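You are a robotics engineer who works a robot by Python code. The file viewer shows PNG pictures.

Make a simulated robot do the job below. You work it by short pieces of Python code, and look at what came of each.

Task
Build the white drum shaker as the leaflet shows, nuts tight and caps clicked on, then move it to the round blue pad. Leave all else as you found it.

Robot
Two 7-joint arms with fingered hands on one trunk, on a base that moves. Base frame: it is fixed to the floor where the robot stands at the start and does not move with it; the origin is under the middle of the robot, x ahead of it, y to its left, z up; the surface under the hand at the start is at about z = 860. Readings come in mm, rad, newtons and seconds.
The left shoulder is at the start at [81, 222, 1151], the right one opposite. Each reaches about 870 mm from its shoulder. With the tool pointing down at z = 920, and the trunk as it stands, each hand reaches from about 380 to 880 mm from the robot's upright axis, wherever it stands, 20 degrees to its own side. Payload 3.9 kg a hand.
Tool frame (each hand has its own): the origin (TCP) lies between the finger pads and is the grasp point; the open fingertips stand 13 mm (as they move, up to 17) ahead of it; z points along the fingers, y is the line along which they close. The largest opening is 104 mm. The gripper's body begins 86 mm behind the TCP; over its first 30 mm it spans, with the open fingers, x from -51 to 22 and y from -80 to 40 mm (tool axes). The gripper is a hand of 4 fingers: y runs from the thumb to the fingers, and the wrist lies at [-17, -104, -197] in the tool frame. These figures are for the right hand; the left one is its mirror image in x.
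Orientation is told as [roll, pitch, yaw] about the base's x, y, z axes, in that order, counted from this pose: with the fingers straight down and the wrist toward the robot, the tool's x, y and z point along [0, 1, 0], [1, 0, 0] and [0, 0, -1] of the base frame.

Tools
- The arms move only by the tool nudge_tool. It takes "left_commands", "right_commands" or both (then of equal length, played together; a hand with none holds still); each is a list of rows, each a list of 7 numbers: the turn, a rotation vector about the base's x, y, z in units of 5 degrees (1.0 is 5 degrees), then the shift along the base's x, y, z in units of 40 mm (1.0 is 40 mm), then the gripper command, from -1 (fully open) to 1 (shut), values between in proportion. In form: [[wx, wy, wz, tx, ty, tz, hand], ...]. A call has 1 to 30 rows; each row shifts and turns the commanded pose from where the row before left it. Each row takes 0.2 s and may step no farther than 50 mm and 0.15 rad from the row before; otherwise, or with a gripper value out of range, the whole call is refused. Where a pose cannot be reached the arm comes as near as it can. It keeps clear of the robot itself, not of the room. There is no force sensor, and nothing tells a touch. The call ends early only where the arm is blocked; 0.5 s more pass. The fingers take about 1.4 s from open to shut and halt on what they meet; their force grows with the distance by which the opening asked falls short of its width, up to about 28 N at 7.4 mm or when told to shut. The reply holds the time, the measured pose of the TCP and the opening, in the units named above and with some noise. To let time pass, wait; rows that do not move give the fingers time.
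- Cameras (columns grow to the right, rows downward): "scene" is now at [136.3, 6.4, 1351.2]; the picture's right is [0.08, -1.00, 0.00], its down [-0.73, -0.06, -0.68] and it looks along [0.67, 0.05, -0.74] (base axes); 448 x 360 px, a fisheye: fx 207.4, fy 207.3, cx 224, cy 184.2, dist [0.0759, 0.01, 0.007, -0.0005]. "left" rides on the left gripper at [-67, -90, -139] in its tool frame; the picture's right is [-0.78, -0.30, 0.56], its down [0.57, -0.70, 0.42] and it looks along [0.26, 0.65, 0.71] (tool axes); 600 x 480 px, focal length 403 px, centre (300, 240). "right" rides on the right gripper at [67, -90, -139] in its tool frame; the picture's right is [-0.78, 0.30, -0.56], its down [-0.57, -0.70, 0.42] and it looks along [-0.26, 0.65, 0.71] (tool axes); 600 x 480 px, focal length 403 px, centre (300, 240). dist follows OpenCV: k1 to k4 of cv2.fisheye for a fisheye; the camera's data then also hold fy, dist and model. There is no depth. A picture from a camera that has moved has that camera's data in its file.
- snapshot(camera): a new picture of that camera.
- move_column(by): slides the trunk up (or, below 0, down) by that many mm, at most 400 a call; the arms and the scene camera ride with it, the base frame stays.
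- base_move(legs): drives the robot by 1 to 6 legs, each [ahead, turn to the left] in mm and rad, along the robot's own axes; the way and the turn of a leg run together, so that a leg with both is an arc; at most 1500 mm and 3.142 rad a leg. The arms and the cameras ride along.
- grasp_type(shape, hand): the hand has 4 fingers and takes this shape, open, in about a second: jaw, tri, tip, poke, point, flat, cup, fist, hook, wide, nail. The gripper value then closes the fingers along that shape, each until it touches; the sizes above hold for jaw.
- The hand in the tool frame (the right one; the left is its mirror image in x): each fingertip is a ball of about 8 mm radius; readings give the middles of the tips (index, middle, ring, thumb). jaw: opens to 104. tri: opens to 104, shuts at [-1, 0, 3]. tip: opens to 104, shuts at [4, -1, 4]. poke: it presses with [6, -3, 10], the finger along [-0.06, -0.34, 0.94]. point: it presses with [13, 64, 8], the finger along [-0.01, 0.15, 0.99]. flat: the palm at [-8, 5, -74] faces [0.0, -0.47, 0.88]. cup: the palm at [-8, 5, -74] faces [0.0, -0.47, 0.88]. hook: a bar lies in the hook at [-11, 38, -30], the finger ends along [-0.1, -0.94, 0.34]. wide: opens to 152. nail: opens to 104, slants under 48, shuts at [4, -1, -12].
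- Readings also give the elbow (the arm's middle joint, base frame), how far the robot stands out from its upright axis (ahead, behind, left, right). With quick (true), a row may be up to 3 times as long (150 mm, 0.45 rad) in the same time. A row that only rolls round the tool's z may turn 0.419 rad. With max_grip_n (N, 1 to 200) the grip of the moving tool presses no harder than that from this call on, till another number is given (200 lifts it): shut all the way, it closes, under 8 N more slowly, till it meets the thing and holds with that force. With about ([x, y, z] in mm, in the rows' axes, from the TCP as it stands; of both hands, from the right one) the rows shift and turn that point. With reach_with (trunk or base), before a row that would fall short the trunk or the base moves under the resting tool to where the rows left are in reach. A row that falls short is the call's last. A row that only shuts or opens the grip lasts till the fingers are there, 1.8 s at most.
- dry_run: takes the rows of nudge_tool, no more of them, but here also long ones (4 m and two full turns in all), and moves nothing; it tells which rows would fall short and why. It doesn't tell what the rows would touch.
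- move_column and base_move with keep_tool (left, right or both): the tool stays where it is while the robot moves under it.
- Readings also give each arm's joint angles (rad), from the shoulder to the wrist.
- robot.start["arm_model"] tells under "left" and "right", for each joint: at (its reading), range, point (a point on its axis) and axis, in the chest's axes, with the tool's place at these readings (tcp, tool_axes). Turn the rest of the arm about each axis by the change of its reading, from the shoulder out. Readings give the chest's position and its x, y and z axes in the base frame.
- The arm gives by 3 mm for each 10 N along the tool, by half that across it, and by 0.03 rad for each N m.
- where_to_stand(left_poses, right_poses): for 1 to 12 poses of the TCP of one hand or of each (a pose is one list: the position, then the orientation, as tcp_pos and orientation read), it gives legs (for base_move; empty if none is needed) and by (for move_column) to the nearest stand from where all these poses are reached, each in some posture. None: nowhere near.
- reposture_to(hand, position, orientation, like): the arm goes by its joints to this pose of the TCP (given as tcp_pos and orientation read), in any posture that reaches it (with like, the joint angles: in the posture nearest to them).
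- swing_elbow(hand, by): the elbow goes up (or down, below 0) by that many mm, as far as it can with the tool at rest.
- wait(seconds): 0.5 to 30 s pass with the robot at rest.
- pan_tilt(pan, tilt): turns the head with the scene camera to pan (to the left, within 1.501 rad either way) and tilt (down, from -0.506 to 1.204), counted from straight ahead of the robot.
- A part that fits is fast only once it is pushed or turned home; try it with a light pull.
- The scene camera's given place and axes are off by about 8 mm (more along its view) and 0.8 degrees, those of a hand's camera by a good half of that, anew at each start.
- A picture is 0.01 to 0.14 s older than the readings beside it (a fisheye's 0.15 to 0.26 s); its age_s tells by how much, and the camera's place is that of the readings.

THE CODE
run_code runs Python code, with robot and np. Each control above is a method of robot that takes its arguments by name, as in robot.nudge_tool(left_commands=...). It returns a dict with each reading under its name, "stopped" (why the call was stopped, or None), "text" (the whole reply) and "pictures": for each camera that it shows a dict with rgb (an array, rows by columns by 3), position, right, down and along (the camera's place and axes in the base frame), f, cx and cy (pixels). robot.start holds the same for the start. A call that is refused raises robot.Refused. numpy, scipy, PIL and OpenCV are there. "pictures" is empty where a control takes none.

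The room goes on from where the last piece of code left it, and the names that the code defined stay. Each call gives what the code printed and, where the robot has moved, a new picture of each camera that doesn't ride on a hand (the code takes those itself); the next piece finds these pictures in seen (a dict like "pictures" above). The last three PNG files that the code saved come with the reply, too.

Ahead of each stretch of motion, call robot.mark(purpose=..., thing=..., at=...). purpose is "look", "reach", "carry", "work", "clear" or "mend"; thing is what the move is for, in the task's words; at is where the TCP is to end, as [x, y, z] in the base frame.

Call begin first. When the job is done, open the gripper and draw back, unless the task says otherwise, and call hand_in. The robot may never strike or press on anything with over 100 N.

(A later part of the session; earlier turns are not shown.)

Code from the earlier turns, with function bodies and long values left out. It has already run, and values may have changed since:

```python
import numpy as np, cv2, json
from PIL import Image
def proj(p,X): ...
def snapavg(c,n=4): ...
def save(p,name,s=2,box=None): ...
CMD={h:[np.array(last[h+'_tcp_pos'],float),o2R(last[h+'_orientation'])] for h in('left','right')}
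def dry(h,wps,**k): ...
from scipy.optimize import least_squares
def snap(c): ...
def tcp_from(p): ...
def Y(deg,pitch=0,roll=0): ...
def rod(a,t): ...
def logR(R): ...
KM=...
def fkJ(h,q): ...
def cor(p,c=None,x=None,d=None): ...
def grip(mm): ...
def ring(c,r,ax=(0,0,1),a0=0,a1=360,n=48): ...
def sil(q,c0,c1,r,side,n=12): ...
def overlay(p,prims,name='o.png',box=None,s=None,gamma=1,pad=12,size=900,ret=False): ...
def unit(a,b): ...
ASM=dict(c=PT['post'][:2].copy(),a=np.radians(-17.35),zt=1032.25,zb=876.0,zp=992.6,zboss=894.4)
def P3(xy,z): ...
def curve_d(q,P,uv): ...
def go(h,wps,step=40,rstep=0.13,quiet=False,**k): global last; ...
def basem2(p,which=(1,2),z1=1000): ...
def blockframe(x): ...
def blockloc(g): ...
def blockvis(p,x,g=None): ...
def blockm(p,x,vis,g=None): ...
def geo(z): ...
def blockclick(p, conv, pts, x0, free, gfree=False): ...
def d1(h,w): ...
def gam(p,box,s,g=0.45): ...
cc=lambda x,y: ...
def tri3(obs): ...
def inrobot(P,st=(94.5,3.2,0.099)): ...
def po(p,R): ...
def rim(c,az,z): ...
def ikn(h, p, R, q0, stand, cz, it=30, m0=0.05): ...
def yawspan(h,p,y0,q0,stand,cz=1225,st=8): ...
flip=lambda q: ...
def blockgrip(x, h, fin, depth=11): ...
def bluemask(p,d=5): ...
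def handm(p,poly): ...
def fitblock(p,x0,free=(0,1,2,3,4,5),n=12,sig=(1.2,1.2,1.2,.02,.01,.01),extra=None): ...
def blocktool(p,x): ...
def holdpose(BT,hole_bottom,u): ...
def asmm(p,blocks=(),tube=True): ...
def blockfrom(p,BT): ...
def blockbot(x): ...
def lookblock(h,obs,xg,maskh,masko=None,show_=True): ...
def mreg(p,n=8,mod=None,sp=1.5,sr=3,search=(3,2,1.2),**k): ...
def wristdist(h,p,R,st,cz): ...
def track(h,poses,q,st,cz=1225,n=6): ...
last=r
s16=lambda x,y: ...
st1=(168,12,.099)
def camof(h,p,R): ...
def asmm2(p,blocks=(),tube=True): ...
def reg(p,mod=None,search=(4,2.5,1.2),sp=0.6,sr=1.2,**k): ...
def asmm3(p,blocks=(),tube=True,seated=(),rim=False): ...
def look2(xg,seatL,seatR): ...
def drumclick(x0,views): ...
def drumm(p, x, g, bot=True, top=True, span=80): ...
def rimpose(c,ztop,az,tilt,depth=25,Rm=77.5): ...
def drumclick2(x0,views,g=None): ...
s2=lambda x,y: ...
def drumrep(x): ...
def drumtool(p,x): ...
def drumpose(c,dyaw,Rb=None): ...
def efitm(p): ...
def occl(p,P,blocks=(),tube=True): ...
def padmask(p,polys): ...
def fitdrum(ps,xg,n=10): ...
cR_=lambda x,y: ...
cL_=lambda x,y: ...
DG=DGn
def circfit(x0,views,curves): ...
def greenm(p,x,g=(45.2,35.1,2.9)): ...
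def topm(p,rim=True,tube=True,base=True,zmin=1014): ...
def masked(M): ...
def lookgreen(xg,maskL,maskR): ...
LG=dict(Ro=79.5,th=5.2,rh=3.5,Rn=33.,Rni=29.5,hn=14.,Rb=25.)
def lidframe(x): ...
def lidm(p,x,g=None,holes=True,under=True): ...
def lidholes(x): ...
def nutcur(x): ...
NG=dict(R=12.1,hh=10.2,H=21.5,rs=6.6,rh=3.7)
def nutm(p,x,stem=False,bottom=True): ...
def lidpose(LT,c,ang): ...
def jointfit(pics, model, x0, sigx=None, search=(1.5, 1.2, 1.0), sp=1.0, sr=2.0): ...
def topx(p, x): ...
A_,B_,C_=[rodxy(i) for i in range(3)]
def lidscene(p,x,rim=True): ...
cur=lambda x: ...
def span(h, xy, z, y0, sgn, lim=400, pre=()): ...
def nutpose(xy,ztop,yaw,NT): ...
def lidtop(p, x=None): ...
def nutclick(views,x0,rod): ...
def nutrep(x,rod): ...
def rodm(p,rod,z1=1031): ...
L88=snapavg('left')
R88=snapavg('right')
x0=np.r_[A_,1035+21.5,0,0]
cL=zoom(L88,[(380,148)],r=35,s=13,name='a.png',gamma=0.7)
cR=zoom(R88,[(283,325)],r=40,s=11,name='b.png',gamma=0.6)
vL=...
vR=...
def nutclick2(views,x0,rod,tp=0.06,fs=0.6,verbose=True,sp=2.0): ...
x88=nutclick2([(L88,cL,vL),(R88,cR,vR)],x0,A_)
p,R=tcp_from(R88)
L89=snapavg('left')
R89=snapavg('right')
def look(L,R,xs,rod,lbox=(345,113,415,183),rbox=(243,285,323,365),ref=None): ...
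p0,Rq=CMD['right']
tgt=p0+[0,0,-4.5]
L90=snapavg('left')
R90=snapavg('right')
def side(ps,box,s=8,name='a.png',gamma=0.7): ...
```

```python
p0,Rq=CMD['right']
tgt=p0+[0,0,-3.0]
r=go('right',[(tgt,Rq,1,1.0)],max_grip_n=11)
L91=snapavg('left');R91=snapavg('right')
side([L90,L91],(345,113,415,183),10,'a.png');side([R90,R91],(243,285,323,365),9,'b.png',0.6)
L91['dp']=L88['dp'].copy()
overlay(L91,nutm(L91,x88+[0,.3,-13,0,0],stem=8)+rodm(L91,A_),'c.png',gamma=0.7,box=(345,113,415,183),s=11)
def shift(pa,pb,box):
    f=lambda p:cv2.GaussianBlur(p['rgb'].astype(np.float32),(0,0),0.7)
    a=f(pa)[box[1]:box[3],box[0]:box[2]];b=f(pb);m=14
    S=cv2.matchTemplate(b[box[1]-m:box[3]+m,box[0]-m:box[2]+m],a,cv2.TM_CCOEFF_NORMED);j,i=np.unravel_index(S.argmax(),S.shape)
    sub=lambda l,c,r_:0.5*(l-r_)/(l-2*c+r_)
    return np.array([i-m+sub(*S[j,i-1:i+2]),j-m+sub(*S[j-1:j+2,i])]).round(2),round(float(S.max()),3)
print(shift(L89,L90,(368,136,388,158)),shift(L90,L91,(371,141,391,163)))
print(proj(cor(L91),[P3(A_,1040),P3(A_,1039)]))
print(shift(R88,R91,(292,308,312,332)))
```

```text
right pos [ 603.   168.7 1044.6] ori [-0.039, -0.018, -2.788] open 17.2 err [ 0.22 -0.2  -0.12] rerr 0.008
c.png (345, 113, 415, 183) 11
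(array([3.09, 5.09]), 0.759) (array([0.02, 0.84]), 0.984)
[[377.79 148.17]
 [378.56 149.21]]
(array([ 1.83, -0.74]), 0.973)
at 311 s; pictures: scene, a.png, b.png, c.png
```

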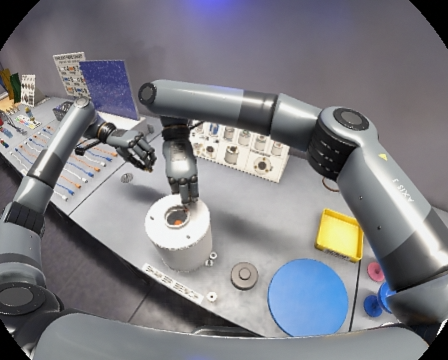

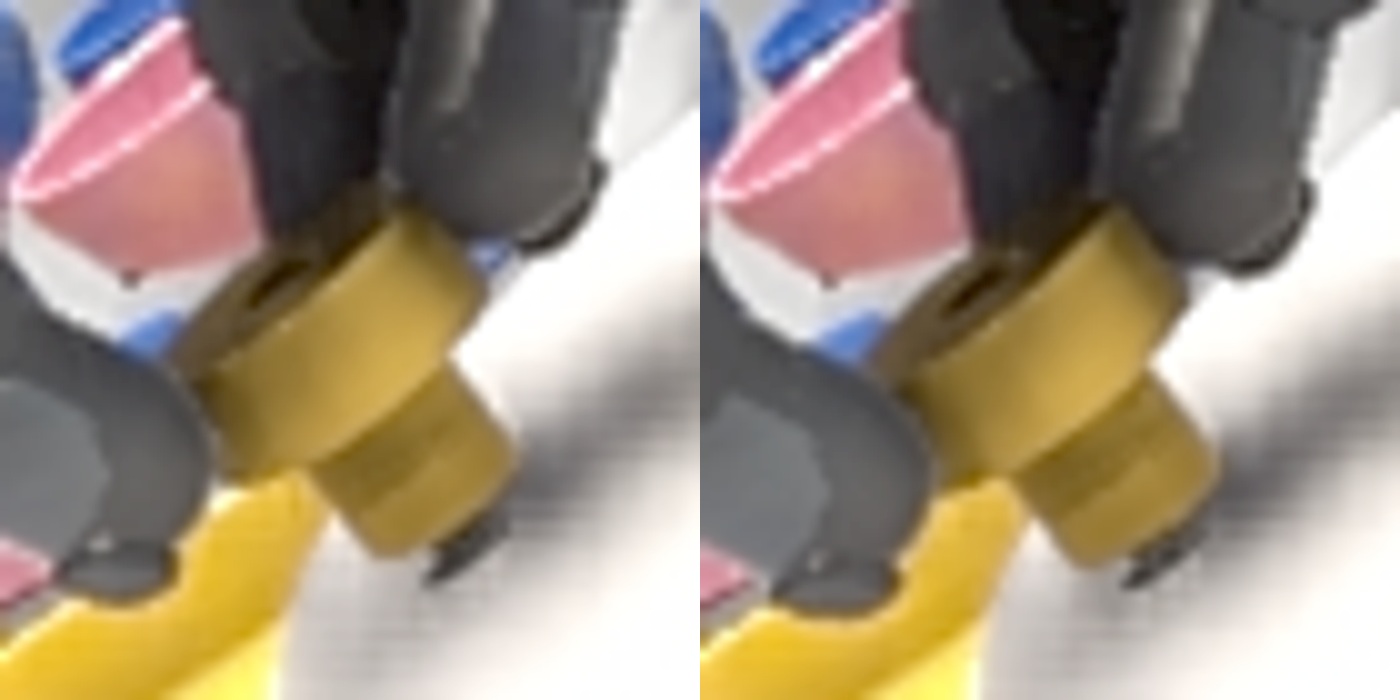

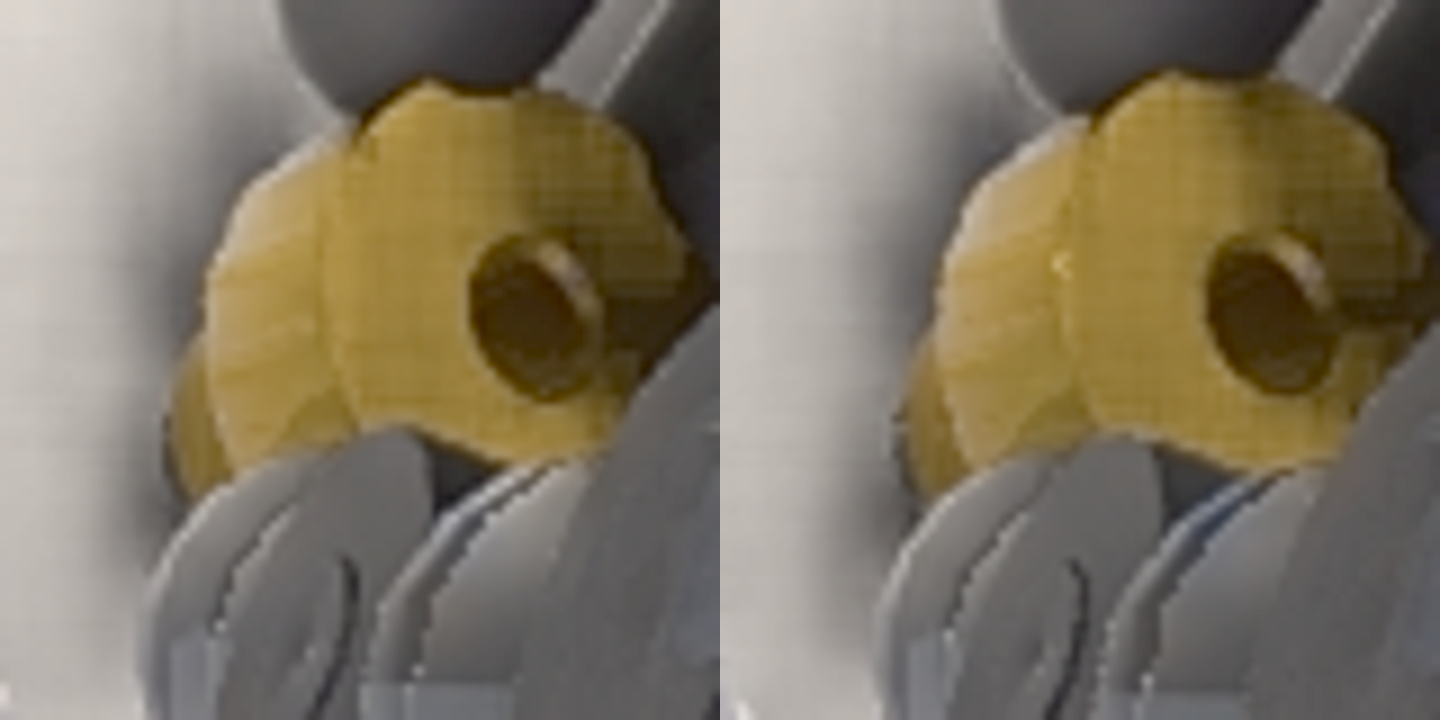

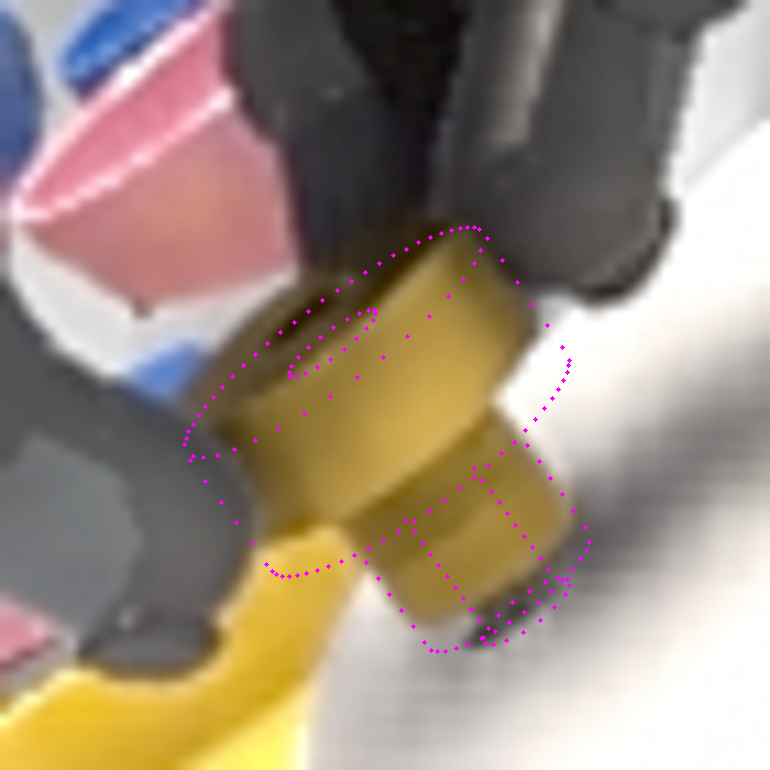

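```python
def screw(h,piv,deg,dz,n=None,g=1):
    p,R=CMD[h];n=n or int(np.ceil(abs(deg)/8.0));w=[]
    for i in range(1,n+1):
        D=rod([0,0,1],np.radians(-deg*i/n));q=P3(piv,0)+D@(p-P3(piv,0))+[0,0,dz*i/n];w.append((q,D@R,g))
    return w
pivA=np.array([601.7,170.8])
w=screw('right',pivA,120,-0.8)
print(dry('right',w).split('\n')[0])
robot.mark(purpose='work',thing='brass thumb nut',at=[float(v) for v in w[-1][0]])
r=go('right',w,rstep=0.145,max_grip_n=25)
L92=snapavg('left');R92=snapavg('right')
side([L91,L92],(345,113,415,183),10,'a.png');side([R91,R92],(243,285,323,365),9,'b.png',0.6);save(L92,'c.png',1.5)
print(shift(L91,L92,(520,75,555,120)))
```

```text
every row is in reach
right pos [ 600.2  171.8 1042.6] ori [-0.039, -0.024, 1.402] open 15.3 err [ 0.68  0.99 -1.32] rerr 0.012
(array([-2.04,  0.88]), 0.984)
at 314 s; pictures: scene, a.png, b.png, c.png
```

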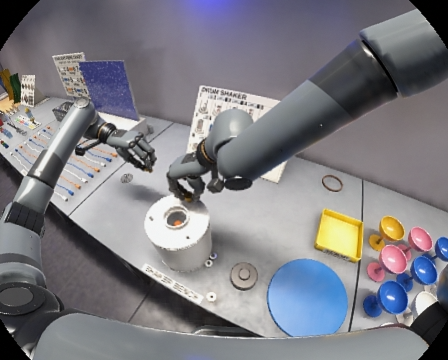

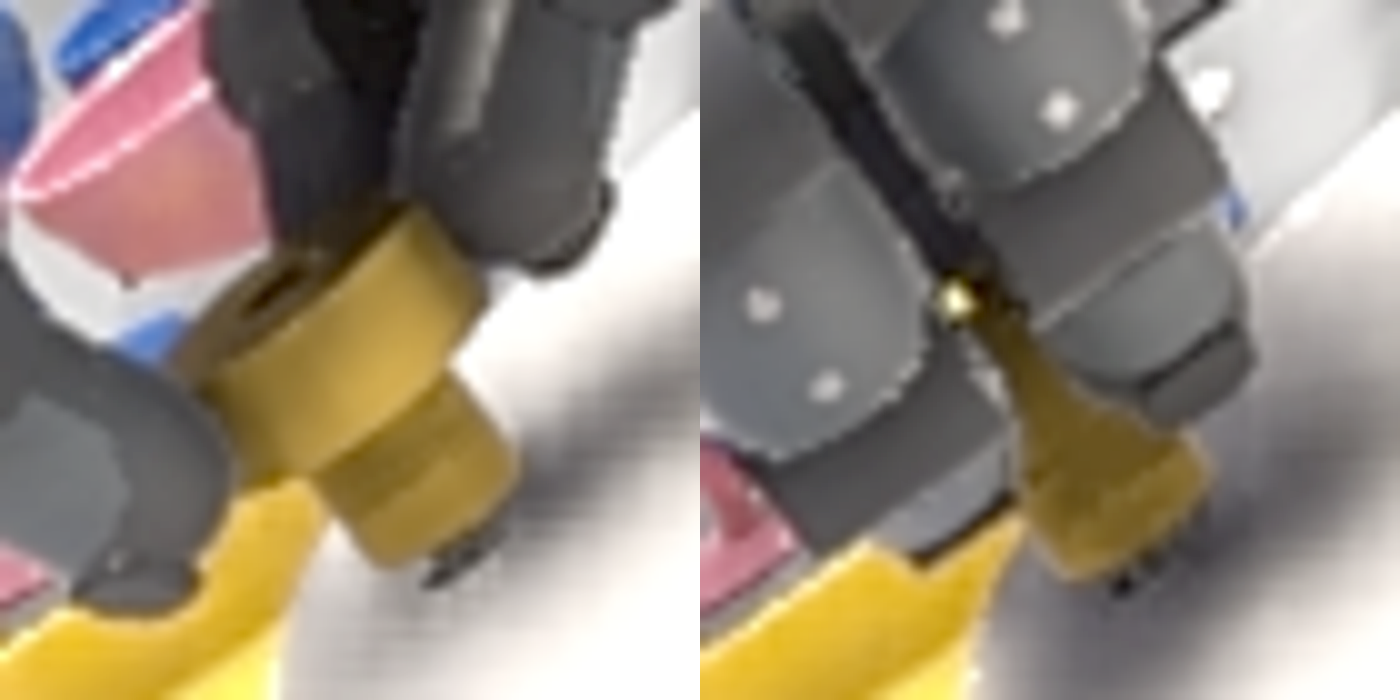

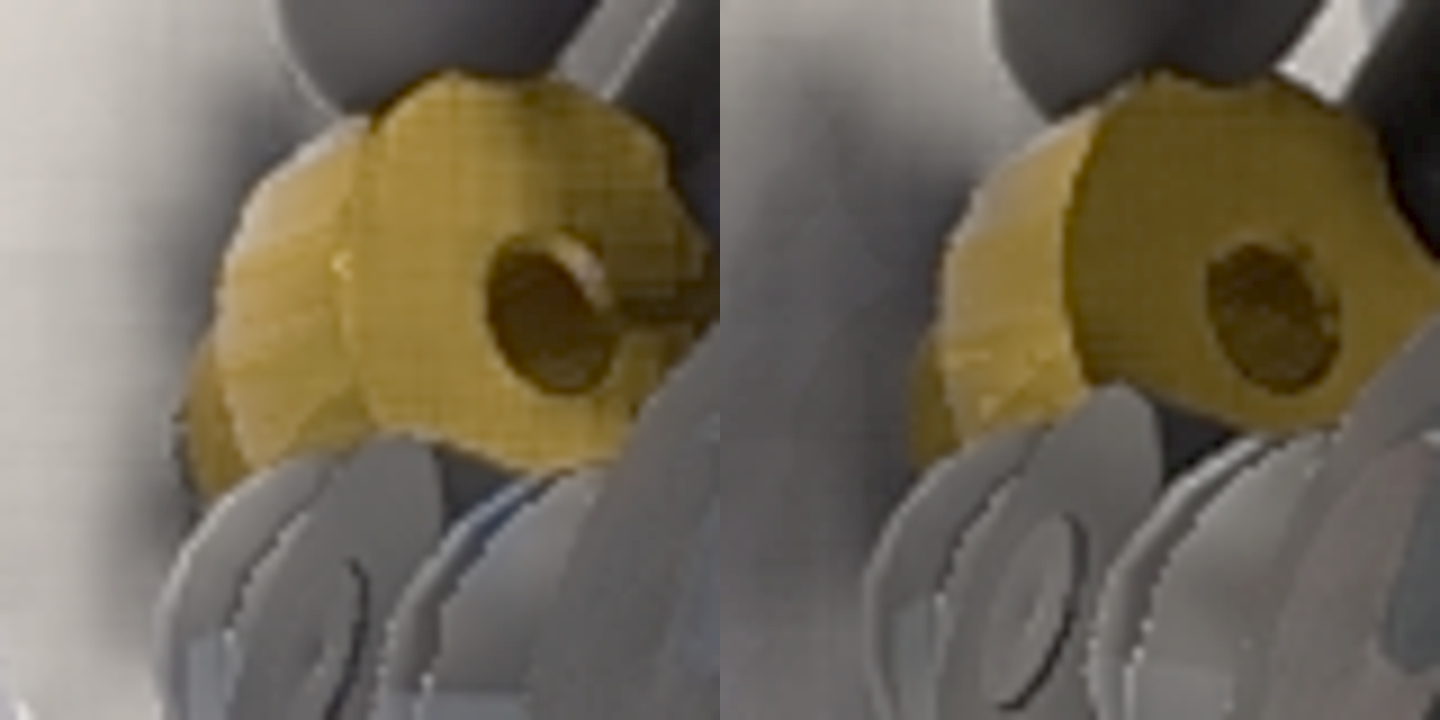

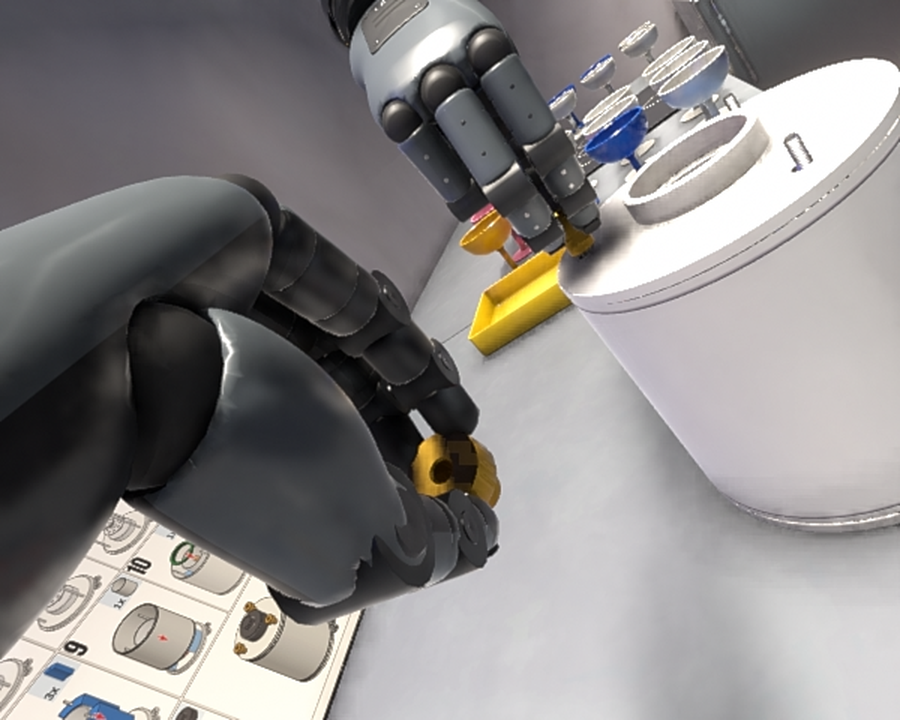

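```python
print('goblets',shift(L91,L92,(405,15,445,45)),'tray',shift(L91,L92,(312,205,345,240)),'rodB',shift(L91,L92,(515,82,548,118)),'rodC',shift(L91,L92,(478,58,500,78)),'neck',shift(L91,L92,(425,95,510,148)),'base',shift(L91,L92,(470,325,540,356)))
side([L91,L92],(440,280,600,380),5,'a.png',1)
save(R92,'b.png',1.5)
print(last['text'])
```

```text
goblets (array([-0.43,  0.67]), 0.947) tray (array([-0.5 ,  0.99]), 0.992) rodB (array([-2.02,  0.9 ]), 0.983) rodC (array([-1.17,  1.03]), 0.967) neck (array([-0.16, -0.09]), 0.954) base (array([-1.41,  0.09]), 0.976)
time_s: 314.0
left_tcp_pos: [685.4, 329.0, 1045.8]
left_orientation: [0.006, -0.525, -1.665]
left_opening: 16.6
left_shape: tri
left_fingertips: [[-7.6, 15.0, 4.3], [11.3, 14.6, 3.5], [30.1, -4.2, -63.5], [0.0, -18.5, 3.2]]
left_joint angles: [0.7, 1.021, -0.302, 1.299, 2.288, -1.731, -1.344]
left_elbow: [369.8, 475.0, 1142.9]
right_tcp_pos: [600.2, 171.8, 1042.6]
right_orientation: [-0.039, -0.024, 1.402]
right_opening: 15.3
right_shape: tri
right_fingertips: [[8.3, 13.9, 4.0], [-11.0, 14.4, 3.2], [-29.5, -4.0, -65.0], [1.0, -16.4, 2.2]]
right_joint angles: [2.468, 0.559, -2.25, 2.129, 1.864, 0.037, 0.45]
right_elbow: [460.4, -162.9, 1479.9]
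right joints allow a turn about the tool's z of: [0.175, 0.0]
trunk travel left (down, up): [-679.0, 261.0]
robot x, y, heading: [169.3, 14.1, 0.099]
stands out: [647.0, 235.0, 520.0, 278.0]
chest position: [165.8, 12.2, 1226.8]
chest axes: [[0.9952, 0.0975, 0.0014], [-0.0975, 0.9952, -0.0016], [-0.0016, 0.0015, 1.0]]
head pan, tilt: [0.077, 0.829]
at 314 s; pictures: a.png, b.png
```

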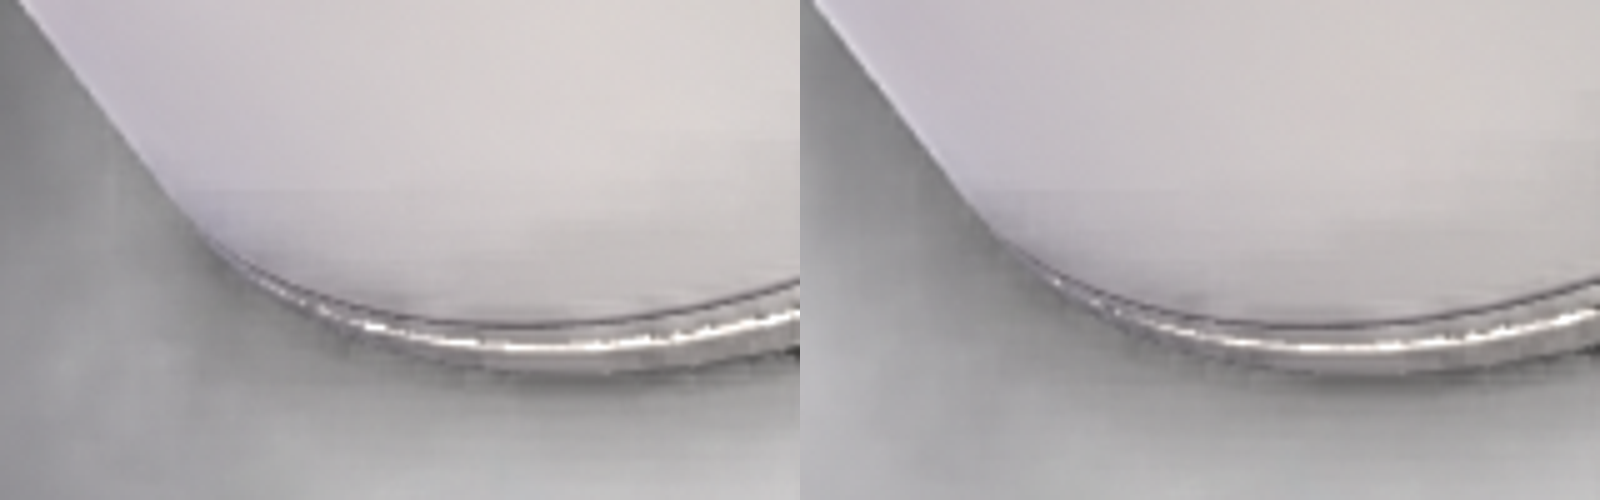

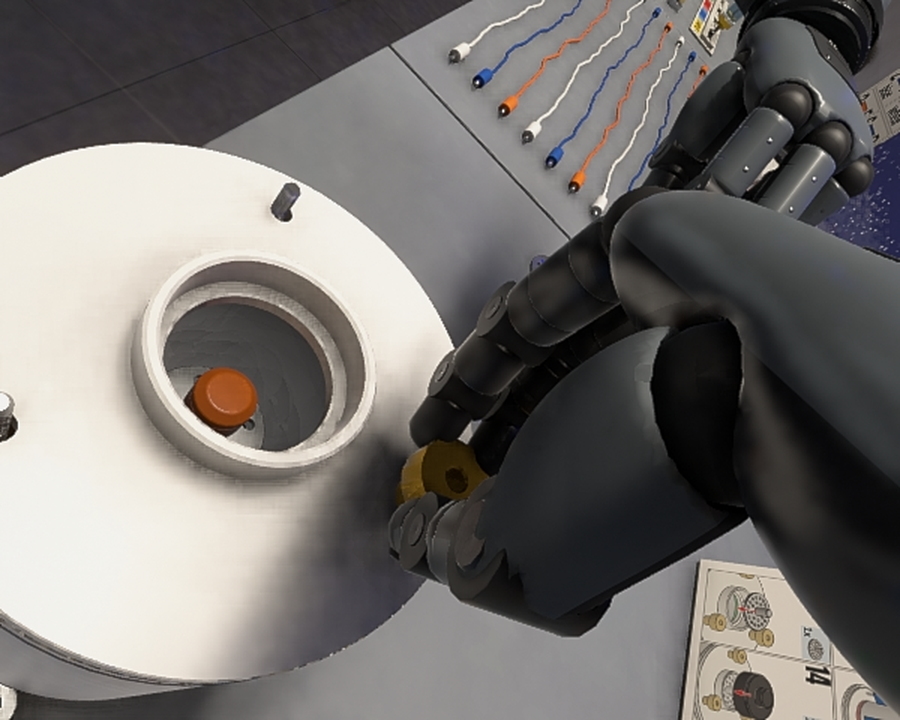

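```python
pivA=np.array([601.7,171.1])
w=screw('right',pivA,148,-1.2)
print(dry('right',w))
```

```text
right hand would fall short: row 3, 4, 5, 6, 7, 8, 9, 10, 11, 12, 13, 14, 15, 16, 17, 18, 19 (row 3: the arm would meet the robot's body; short by 0.0 mm and 0.07 rad; another posture of the arm reaches the last pose; with reach_with the robot looks for a place from which the rows are in reach)
right fingertips at the last pose, as now bent (base frame): [[616.0, 162.0, 1035.0], [599.0, 154.0, 1037.0], [576.0, 167.0, 1105.0], [598.0, 188.0, 1037.0]]
at 314 s; pictures: scene
```

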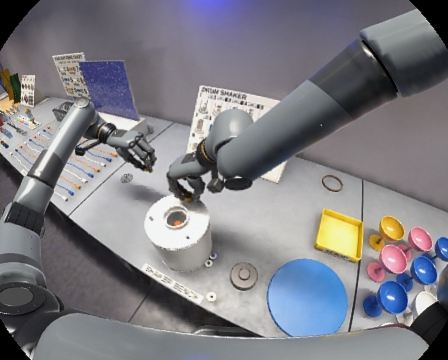

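```python
for j in robot.start['arm_model']['right']['joints'] if 'joints' in robot.start['arm_model']['right'] else [robot.start['arm_model']['right']]:print(j)
for n in (7,10,13,19,29):
    w=screw('right',pivA,148,-1.2,n=n);print(n,dry('right',w).split('\n')[0][:200])
```

```text
{'at': [0.93375, 1.18997, -0.392, 2.00189, -1.99491, 1.65056, -2.33857], 'range': [[-1.15192, 2.96706], [-0.40143, 2.56563], [-2.56563, 2.56563], [0.03491, 2.51327], [-2.86234, 2.86234], [-2.00713, 2.00713], [-3.00197, 3.00197]], 'point': [[69.8, -153.6, 0.1], [86.3, -220.6, 8.0], [130.2, -294.6, -3.1], [256.1, -455.5, -15.0], [334.7, -395.4, 39.8], [416.2, -186.4, 124.5], [449.3, -186.4, 80.6]], 'axis': [[-0.0001, -0.9553, 0.2955], [-0.5947, -0.2375, -0.768], [0.506, -0.853, -0.128], [-0.3501, -0.3387, 0.8734], [0.5047, 0.7172, 0.4805], [-0.5751, 0.6944, -0.4325], [0.6015, 0.0006, -0.7988]], 'slides': [False, False, False, False, False, False, False], 'tcp': [520.6, -169.5, -72.0], 'tool_axes': [[-0.0005, 1.0, 0.0004], [1.0, 0.0005, -0.0003], [-0.0003, 0.0004, -1.0]]}
7 right hand would fall short: row 2, 3, 4, 5, 6, 7 (row 2: the arm would meet the robot's body; short by 1.0 mm and 0.314 rad; another posture of the arm reaches the last pose; with reach_with the robo
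10 right hand would fall short: row 2, 3, 4, 5, 6, 7, 8, 9, 10 (row 2: the arm would meet the robot's body; short by 0.0 mm and 0.175 rad; another posture of the arm reaches the last pose; with reach_wit
13 right hand would fall short: row 3, 4, 5, 6, 7, 8, 9, 10, 11, 12, 13 (row 3: the arm would meet the robot's body; short by 1.0 mm and 0.209 rad; another posture of the arm reaches the last pose; with 
19 right hand would fall short: row 3, 4, 5, 6, 7, 8, 9, 10, 11, 12, 13, 14, 15, 16, 17, 18, 19 (row 3: the arm would meet the robot's body; short by 0.0 mm and 0.07 rad; another posture of the arm reach
29 right hand would fall short: row 6, 7, 8, 9, 10, 11, 12, 13, 14, 15, 16, 17, 18, 19, 20, 21, 22, 23, 24, 25, 26, 27, 28, 29 (row 6: the arm would meet the robot's body; short by 0.0 mm and 0.087 rad;
at 314 s; pictures: scene
```

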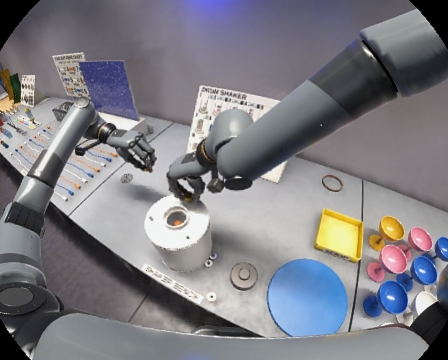

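```python
print(st1)
def selfmotion(h,q,sgn,n=200,ds=0.04,cz=1226.5,st=st1):
    q=np.array(q,float);t0,Q0,J,P=fkJ(h,q);out=[];prev=None
    for i in range(n):
        t,Q,J,P=fkJ(h,q);v=np.linalg.svd(J)[2][-1]
        if prev is None:
            dz=fkJ(h,q+1e-3*v)[3][3][2]-P[3][2];v=v*np.sign(dz)*sgn
        elif v@prev<0:v=-v
        prev=v;q=q+ds*v
        for _ in range(3):
            t,Q,J,P=fkJ(h,q);q=q+np.linalg.pinv(J)@np.r_[t0-t,300*logR(Q0@Q.T)]
        out.append((q.copy(),rod([0,0,1],st[2])@P[3]+[st[0],st[1],cz]))
        if (q<KM[h]['rng'][:,0]).any() or (q>KM[h]['rng'][:,1]).any():break
    return out
qn=last['right_joint angles']
for sg in(-1,1):
    o=selfmotion('right',qn,sg);print(sg)
    for q,e in o[::8]+o[-1:]:print(q.round(2),e.round(0))
```

```text
(168, 12, 0.099)
-1
[ 2.46  0.56 -2.24  2.13  1.89  0.03  0.42] [ 462. -160. 1478.]
[ 2.46  0.57 -2.2   2.11  2.12 -0.01  0.21] [ 463. -160. 1478.]
[ 2.46  0.56 -2.18  2.08  2.35 -0.04 -0.01] [ 462. -157. 1478.]
[ 2.47  0.54 -2.16  2.05  2.59 -0.07 -0.22] [ 460. -153. 1480.]
[ 2.48  0.53 -2.16  2.01  2.82 -0.1  -0.43] [ 456. -147. 1481.]
[ 2.49  0.52 -2.16  2.    2.88 -0.1  -0.48] [ 455. -146. 1482.]
1
[ 2.47  0.56 -2.26  2.13  1.84  0.05  0.48] [ 461. -158. 1479.]
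[ 2.56  0.47 -2.36  2.13  1.72  0.18  0.66] [ 441. -132. 1490.]
[ 2.69  0.31 -2.48  2.12  1.74  0.38  0.75] [ 406.  -87. 1497.]
[ 2.8   0.12 -2.57  2.11  1.8   0.57  0.83] [ 370.  -40. 1491.]
[ 2.8   0.12 -2.57  2.11  1.8   0.57  0.83] [ 370.  -40. 1491.]
at 314 s; pictures: none, as the robot has not moved
```

```python
import re
def firstfail(t):
    t=t.split('\n')[0]
    return None if t.startswith('every') else (int(re.search(r'row (\d+)',t).group(1)),t[t.find('('):][:70])
for ytop in (200,230,255,270):
    for stp in (23,15):
        nb=int(np.ceil((ytop-80)/23));w=[(P3(A_,1050),Y(80+(ytop-80)*(i+1)/nb)) for i in range(nb)]
        ys=[ytop-stp*(i+1) for i in range(min(30-nb,int(360/stp)))];w+=[(P3(A_,1043),Y(y)) for y in ys]
        f=firstfail(dry('right',w,rstep=0.42));print(ytop,stp,nb,f and (f[0]-nb,ys[f[0]-nb-2] if f[0]>nb else None,f[1]),ys[-1])
L92['dp']=L88['dp'].copy()
for L in (L91,L92):
    L['dp']=L88['dp'].copy();reg(L,mod=lambda p:[(p,*sil(cor(p),P3(ASM['c'],880),P3(ASM['c'],1005),DG[0],s,24)) for s in(1,-1)]+[(p,*ring(P3([543,189.8],1020),LG['Ro'],n=150))]+rodm(p,B_),search=(2.5,1.5,1.2))
T=[overlay(L,nutm(L,np.r_[A_,z+21.5,0,0],stem=8)+rodm(L,A_),gamma=0.6,box=(365,140,410,185),s=16,ret=True) for L,z in((L91,1024.5),(L92,1023.5))]
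Image.fromarray(np.hstack(T)).save('a.png')
```

```text
200 23 6 (13, -76, "(row 19: the arm would meet the robot's body; short by 0.0 mm and 0.34") -145
200 15 6 (19, -70, "(row 25: the arm would meet the robot's body; short by 0.0 mm and 0.10") -160
230 23 7 (8, 69, "(row 15: the arm would meet the robot's body; short by 0.0 mm and 0.14") -115
230 15 7 (12, 65, "(row 19: the arm would meet the robot's body; short by 0.0 mm and 0.07") -115
255 23 8 (9, 71, "(row 17: the arm would meet the robot's body; short by 0.0 mm and 0.10") -90
255 15 8 (14, 60, "(row 22: the arm would meet the robot's body; short by 0.0 mm and 0.14") -75
270 23 9 (10, 63, "(row 19: the arm would meet the robot's body; short by 0.0 mm and 0.26") -75
270 15 9 (15, 60, "(row 24: the arm would meet the robot's body; short by 0.0 mm and 0.14") -45
  reg left [ 0.92 -1.41  1.37  0.4   1.22 -0.02] n 168 inl 84
  reg left [ 0.19 -1.14  1.92 -0.07  0.39 -0.52] n 162 inl 98
at 314 s; pictures: scene, a.png
```

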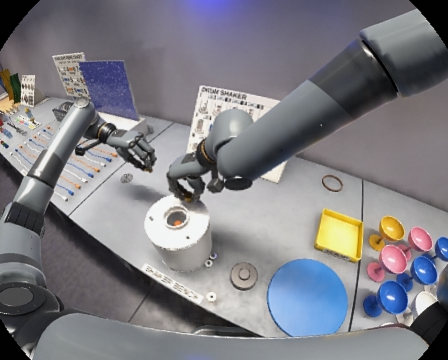

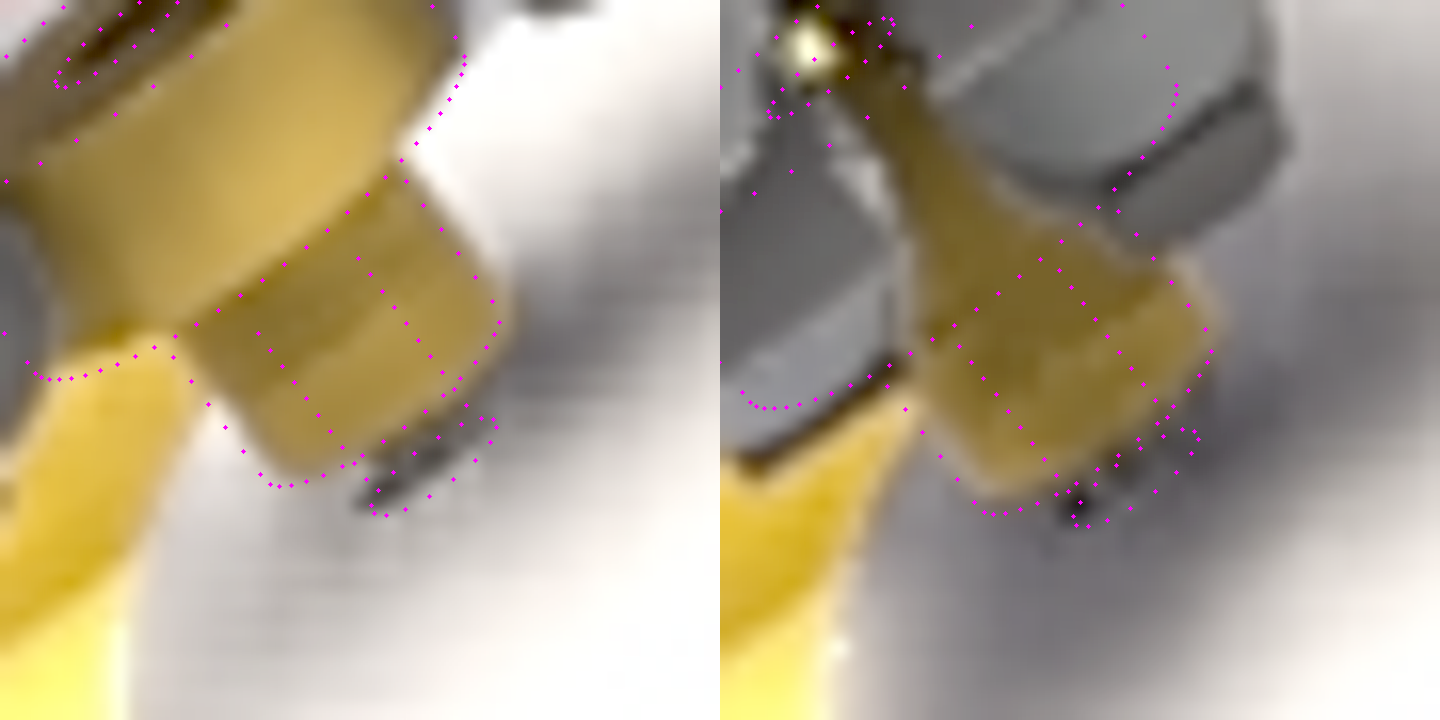

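```python
NTr=np.array([-1.8,0.4,0])
def overnut(h,piv,z,yaw):
    nt=NTr*([1,1,1] if h=='right' else [-1,1,1]);R=Y(yaw);return P3(piv,z)-R@nt,R
def rollback(h,piv,z,y0,y1,gopen=32,lift=5,stp=14.5,gend=27):
    p,R=CMD[h];w=[(p,R,grip(gopen))];q,Q=overnut(h,piv,z+lift,y0);w.append((q,Q,grip(gopen)))
    n=int(np.ceil(abs(y1-y0)/stp))
    for i in range(1,n+1):w.append((*overnut(h,piv,z+lift,y0+(y1-y0)*i/n),grip(gopen)))
    w.append((*overnut(h,piv,z,y1),grip(gend)))
    return w
for y1 in (195,200,205,210,215):
    w=rollback('right',pivA,1046.8,80,y1);nb=len(w);n=30-nb;ys=[y1-(y1+70)*(i+1)/n for i in range(n)]
    f=firstfail(dry('right',w+[overnut('right',pivA,1045,y) for y in ys],rstep=0.42));print(y1,nb,f and (ys[f[0]-nb-2],f[1]))
```

```text
195 11 None
200 12 None
205 12 None
210 12 None
215 13 None
at 314 s; pictures: scene
```

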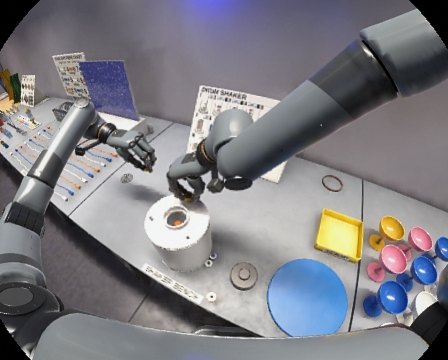

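```python
w=rollback('right',pivA,1046.8,80,205)
robot.mark(purpose='work',thing='brass thumb nut',at=[float(v) for v in w[-1][0]])
try:
    r=go('right',w,rstep=0.26,max_grip_n=25)
except robot.Refused as e:
    print('refused',e);r=go('right',w,rstep=0.145,max_grip_n=25)
L93=snapavg('left');R93=snapavg('right')
print(r['right_joint angles'],r['right_elbow'],r['right_fingertips'])
side([L91,L93],(345,113,415,183),10,'a.png');side([R91,R93],(243,285,323,365),9,'b.png',0.6)
print(dry('right',screw('right',pivA,275,-2.2,n=30)).split('\n')[0])
```

```text
right pos [ 603.4  167.8 1043. ] ori [-0.006, -0.004, -2.701] open 28.1 err [ 0.58 -1.84 -3.8 ] rerr 0.008
[1.714, 0.171, -1.321, 1.126, 2.239, -1.911, -2.105] [546.1, -91.7, 1274.8] [[9.5, 19.0, 3.5], [-11.5, 19.3, 3.1], [-30.8, -6.6, -54.4], [-0.4, -18.7, 2.4]]
every row is in reach
at 318 s; pictures: scene, a.png, b.png
```

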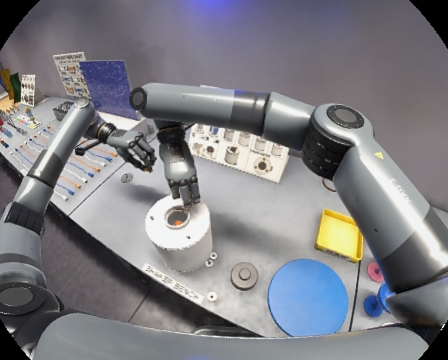

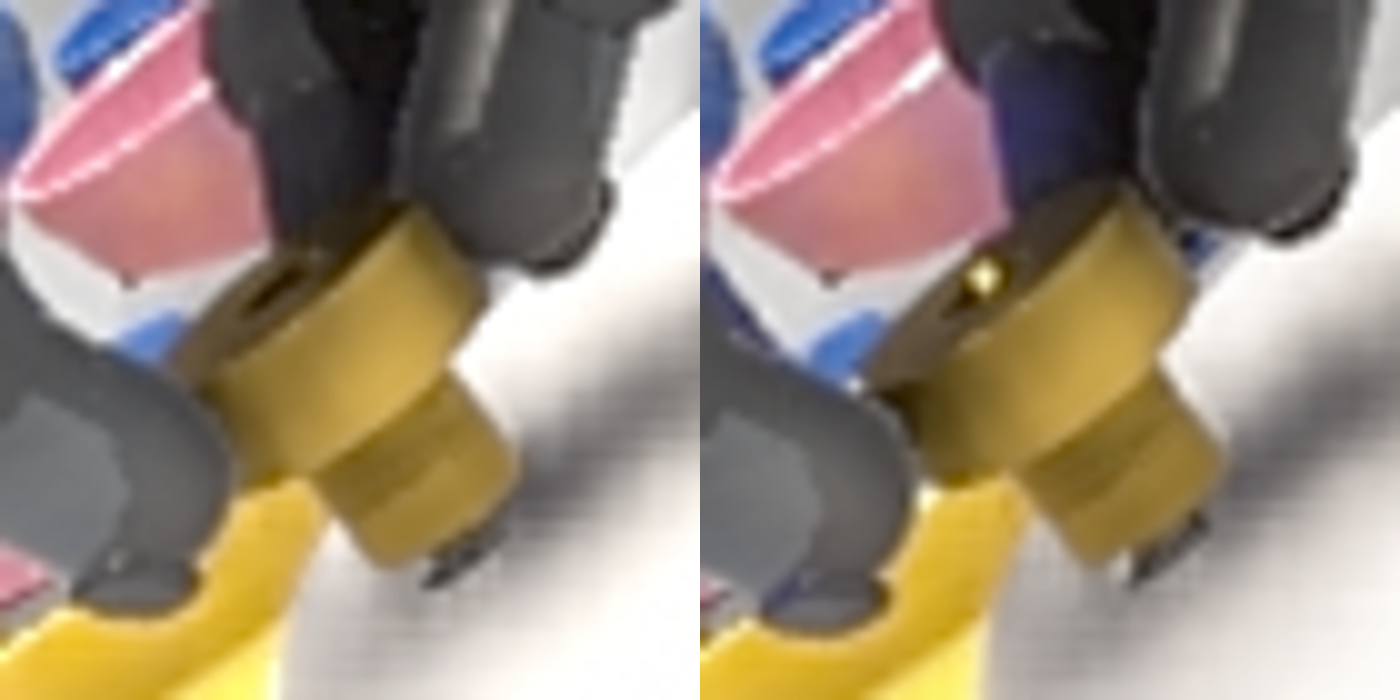

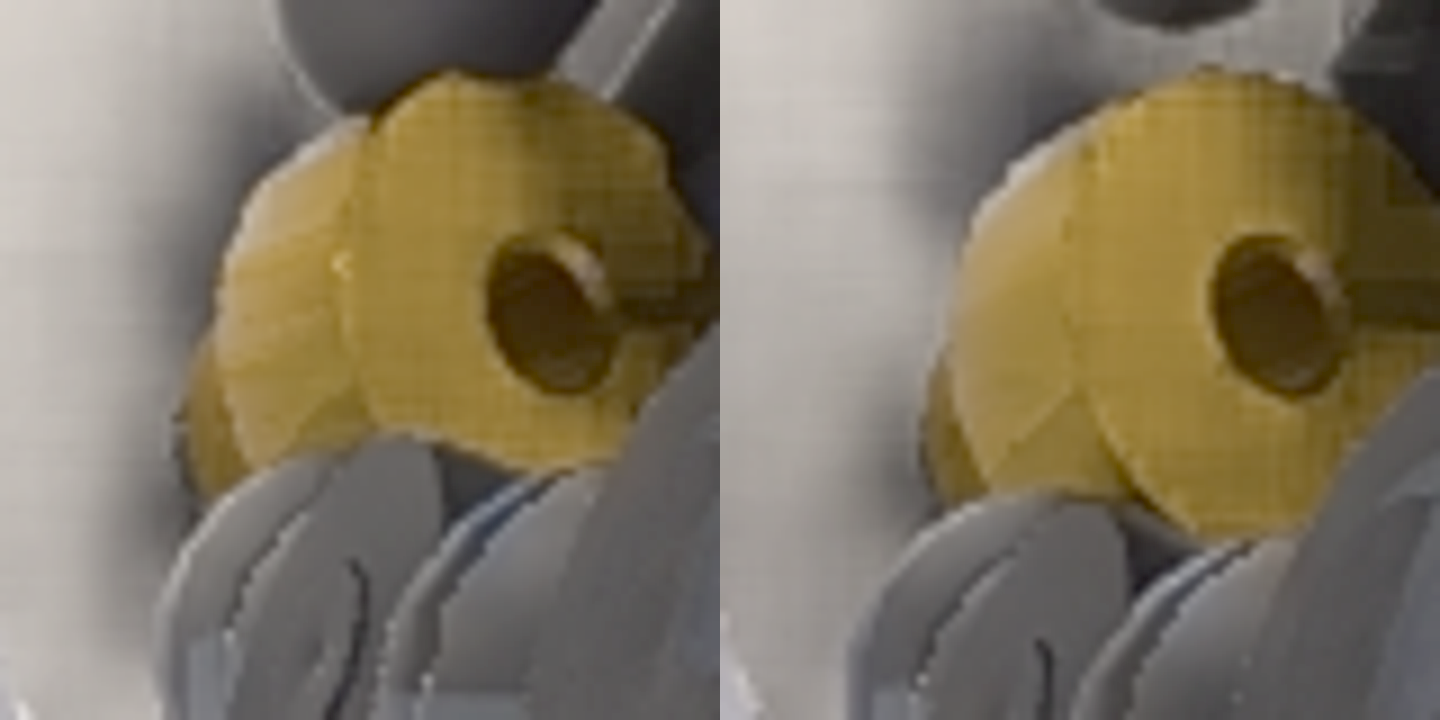

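```python
print('nut',shift(L91,L93,(373,143,395,166)),'hole',shift(L91,L93,(386,166,398,175)),'rodB',shift(L91,L93,(515,82,548,118)),'neck',shift(L91,L93,(425,95,510,148)),'lid edge',shift(L91,L93,(368,175,410,212)),'tray',shift(L91,L93,(312,205,345,240)))
side([L90,L91,L93],(370,145,405,180),14,'a.png',0.7)
print([tcp_from(snap('right'))[0] for _ in range(4)],CMD['right'][0])
```

```text
nut (array([ 0.68, -0.5 ]), 0.971) hole (array([ 0.19, -0.03]), 0.977) rodB (array([ 0.54, -0.73]), 0.957) neck (array([ 0.97, -0.95]), 0.983) lid edge (array([ 0.5 , -0.44]), 0.969) tray (array([ 0.04, -0.11]), 0.998)
[array([ 604.77,  169.24, 1044.73]), array([ 604.77,  169.24, 1044.73]), array([ 604.77,  169.24, 1044.73]), array([ 604.77,  169.24, 1044.73])] [ 602.82  169.64 1046.8 ]
at 318 s; pictures: a.png
```

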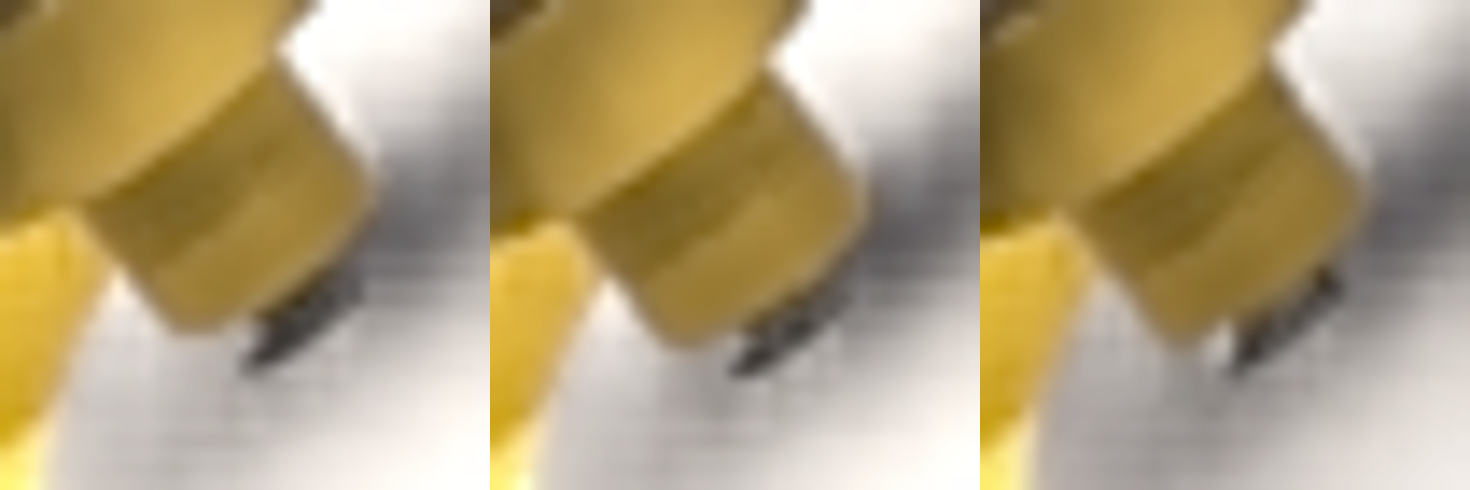

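```python
p,R=CMD['right']
w0=[(p,R,1),(p+[0,0,-1.2],R,1)]
CMDsave=[p.copy(),R.copy()]
CMD['right']=[p+[0,0,-1.2],R];w=screw('right',pivA,185,-1.5,n=19);CMD['right']=CMDsave
print(dry('right',w0+w).split('\n')[0])
r=go('right',w0+w,rstep=0.26,max_grip_n=25)
L94=snapavg('left');R94=snapavg('right')
print(r['right_joint angles'],r['right_elbow'],r['right_fingertips'])
side([L93,L94],(345,113,415,183),10,'a.png');side([R93,R94],(243,285,323,365),9,'b.png',0.6)
print('nut',shift(L93,L94,(376,150,396,168)),'rodB',shift(L93,L94,(515,82,548,118)),'neck',shift(L93,L94,(425,95,510,148)),'lid edge',shift(L93,L94,(368,175,410,212)),'tray',shift(L93,L94,(312,205,345,240)))
side([L93,L94],(370,145,405,180),18,'c.png',0.7)
```

```text
every row is in reach
right pos [ 598.5  173.6 1041.8] ori [-0.001, -0.003, 0.354] open 18.1 err [-2.21  0.95 -2.3 ] rerr 0.006
[1.826, 0.644, -1.646, 2.19, 1.004, -1.255, 1.847] [555.6, -213.6, 1338.4] [[7.9, 14.4, 3.2], [-11.6, 16.6, 3.9], [-29.7, -4.5, -64.6], [0.3, -15.4, 2.5]]
nut (array([0.27, 2.11]), 0.696) rodB (array([-1.7 ,  1.76]), 0.969) neck (array([-0.4 ,  0.76]), 0.966) lid edge (array([-0.85,  1.48]), 0.947) tray (array([0.22, 0.46]), 0.994)
at 323 s; pictures: scene, a.png, b.png, c.png
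```

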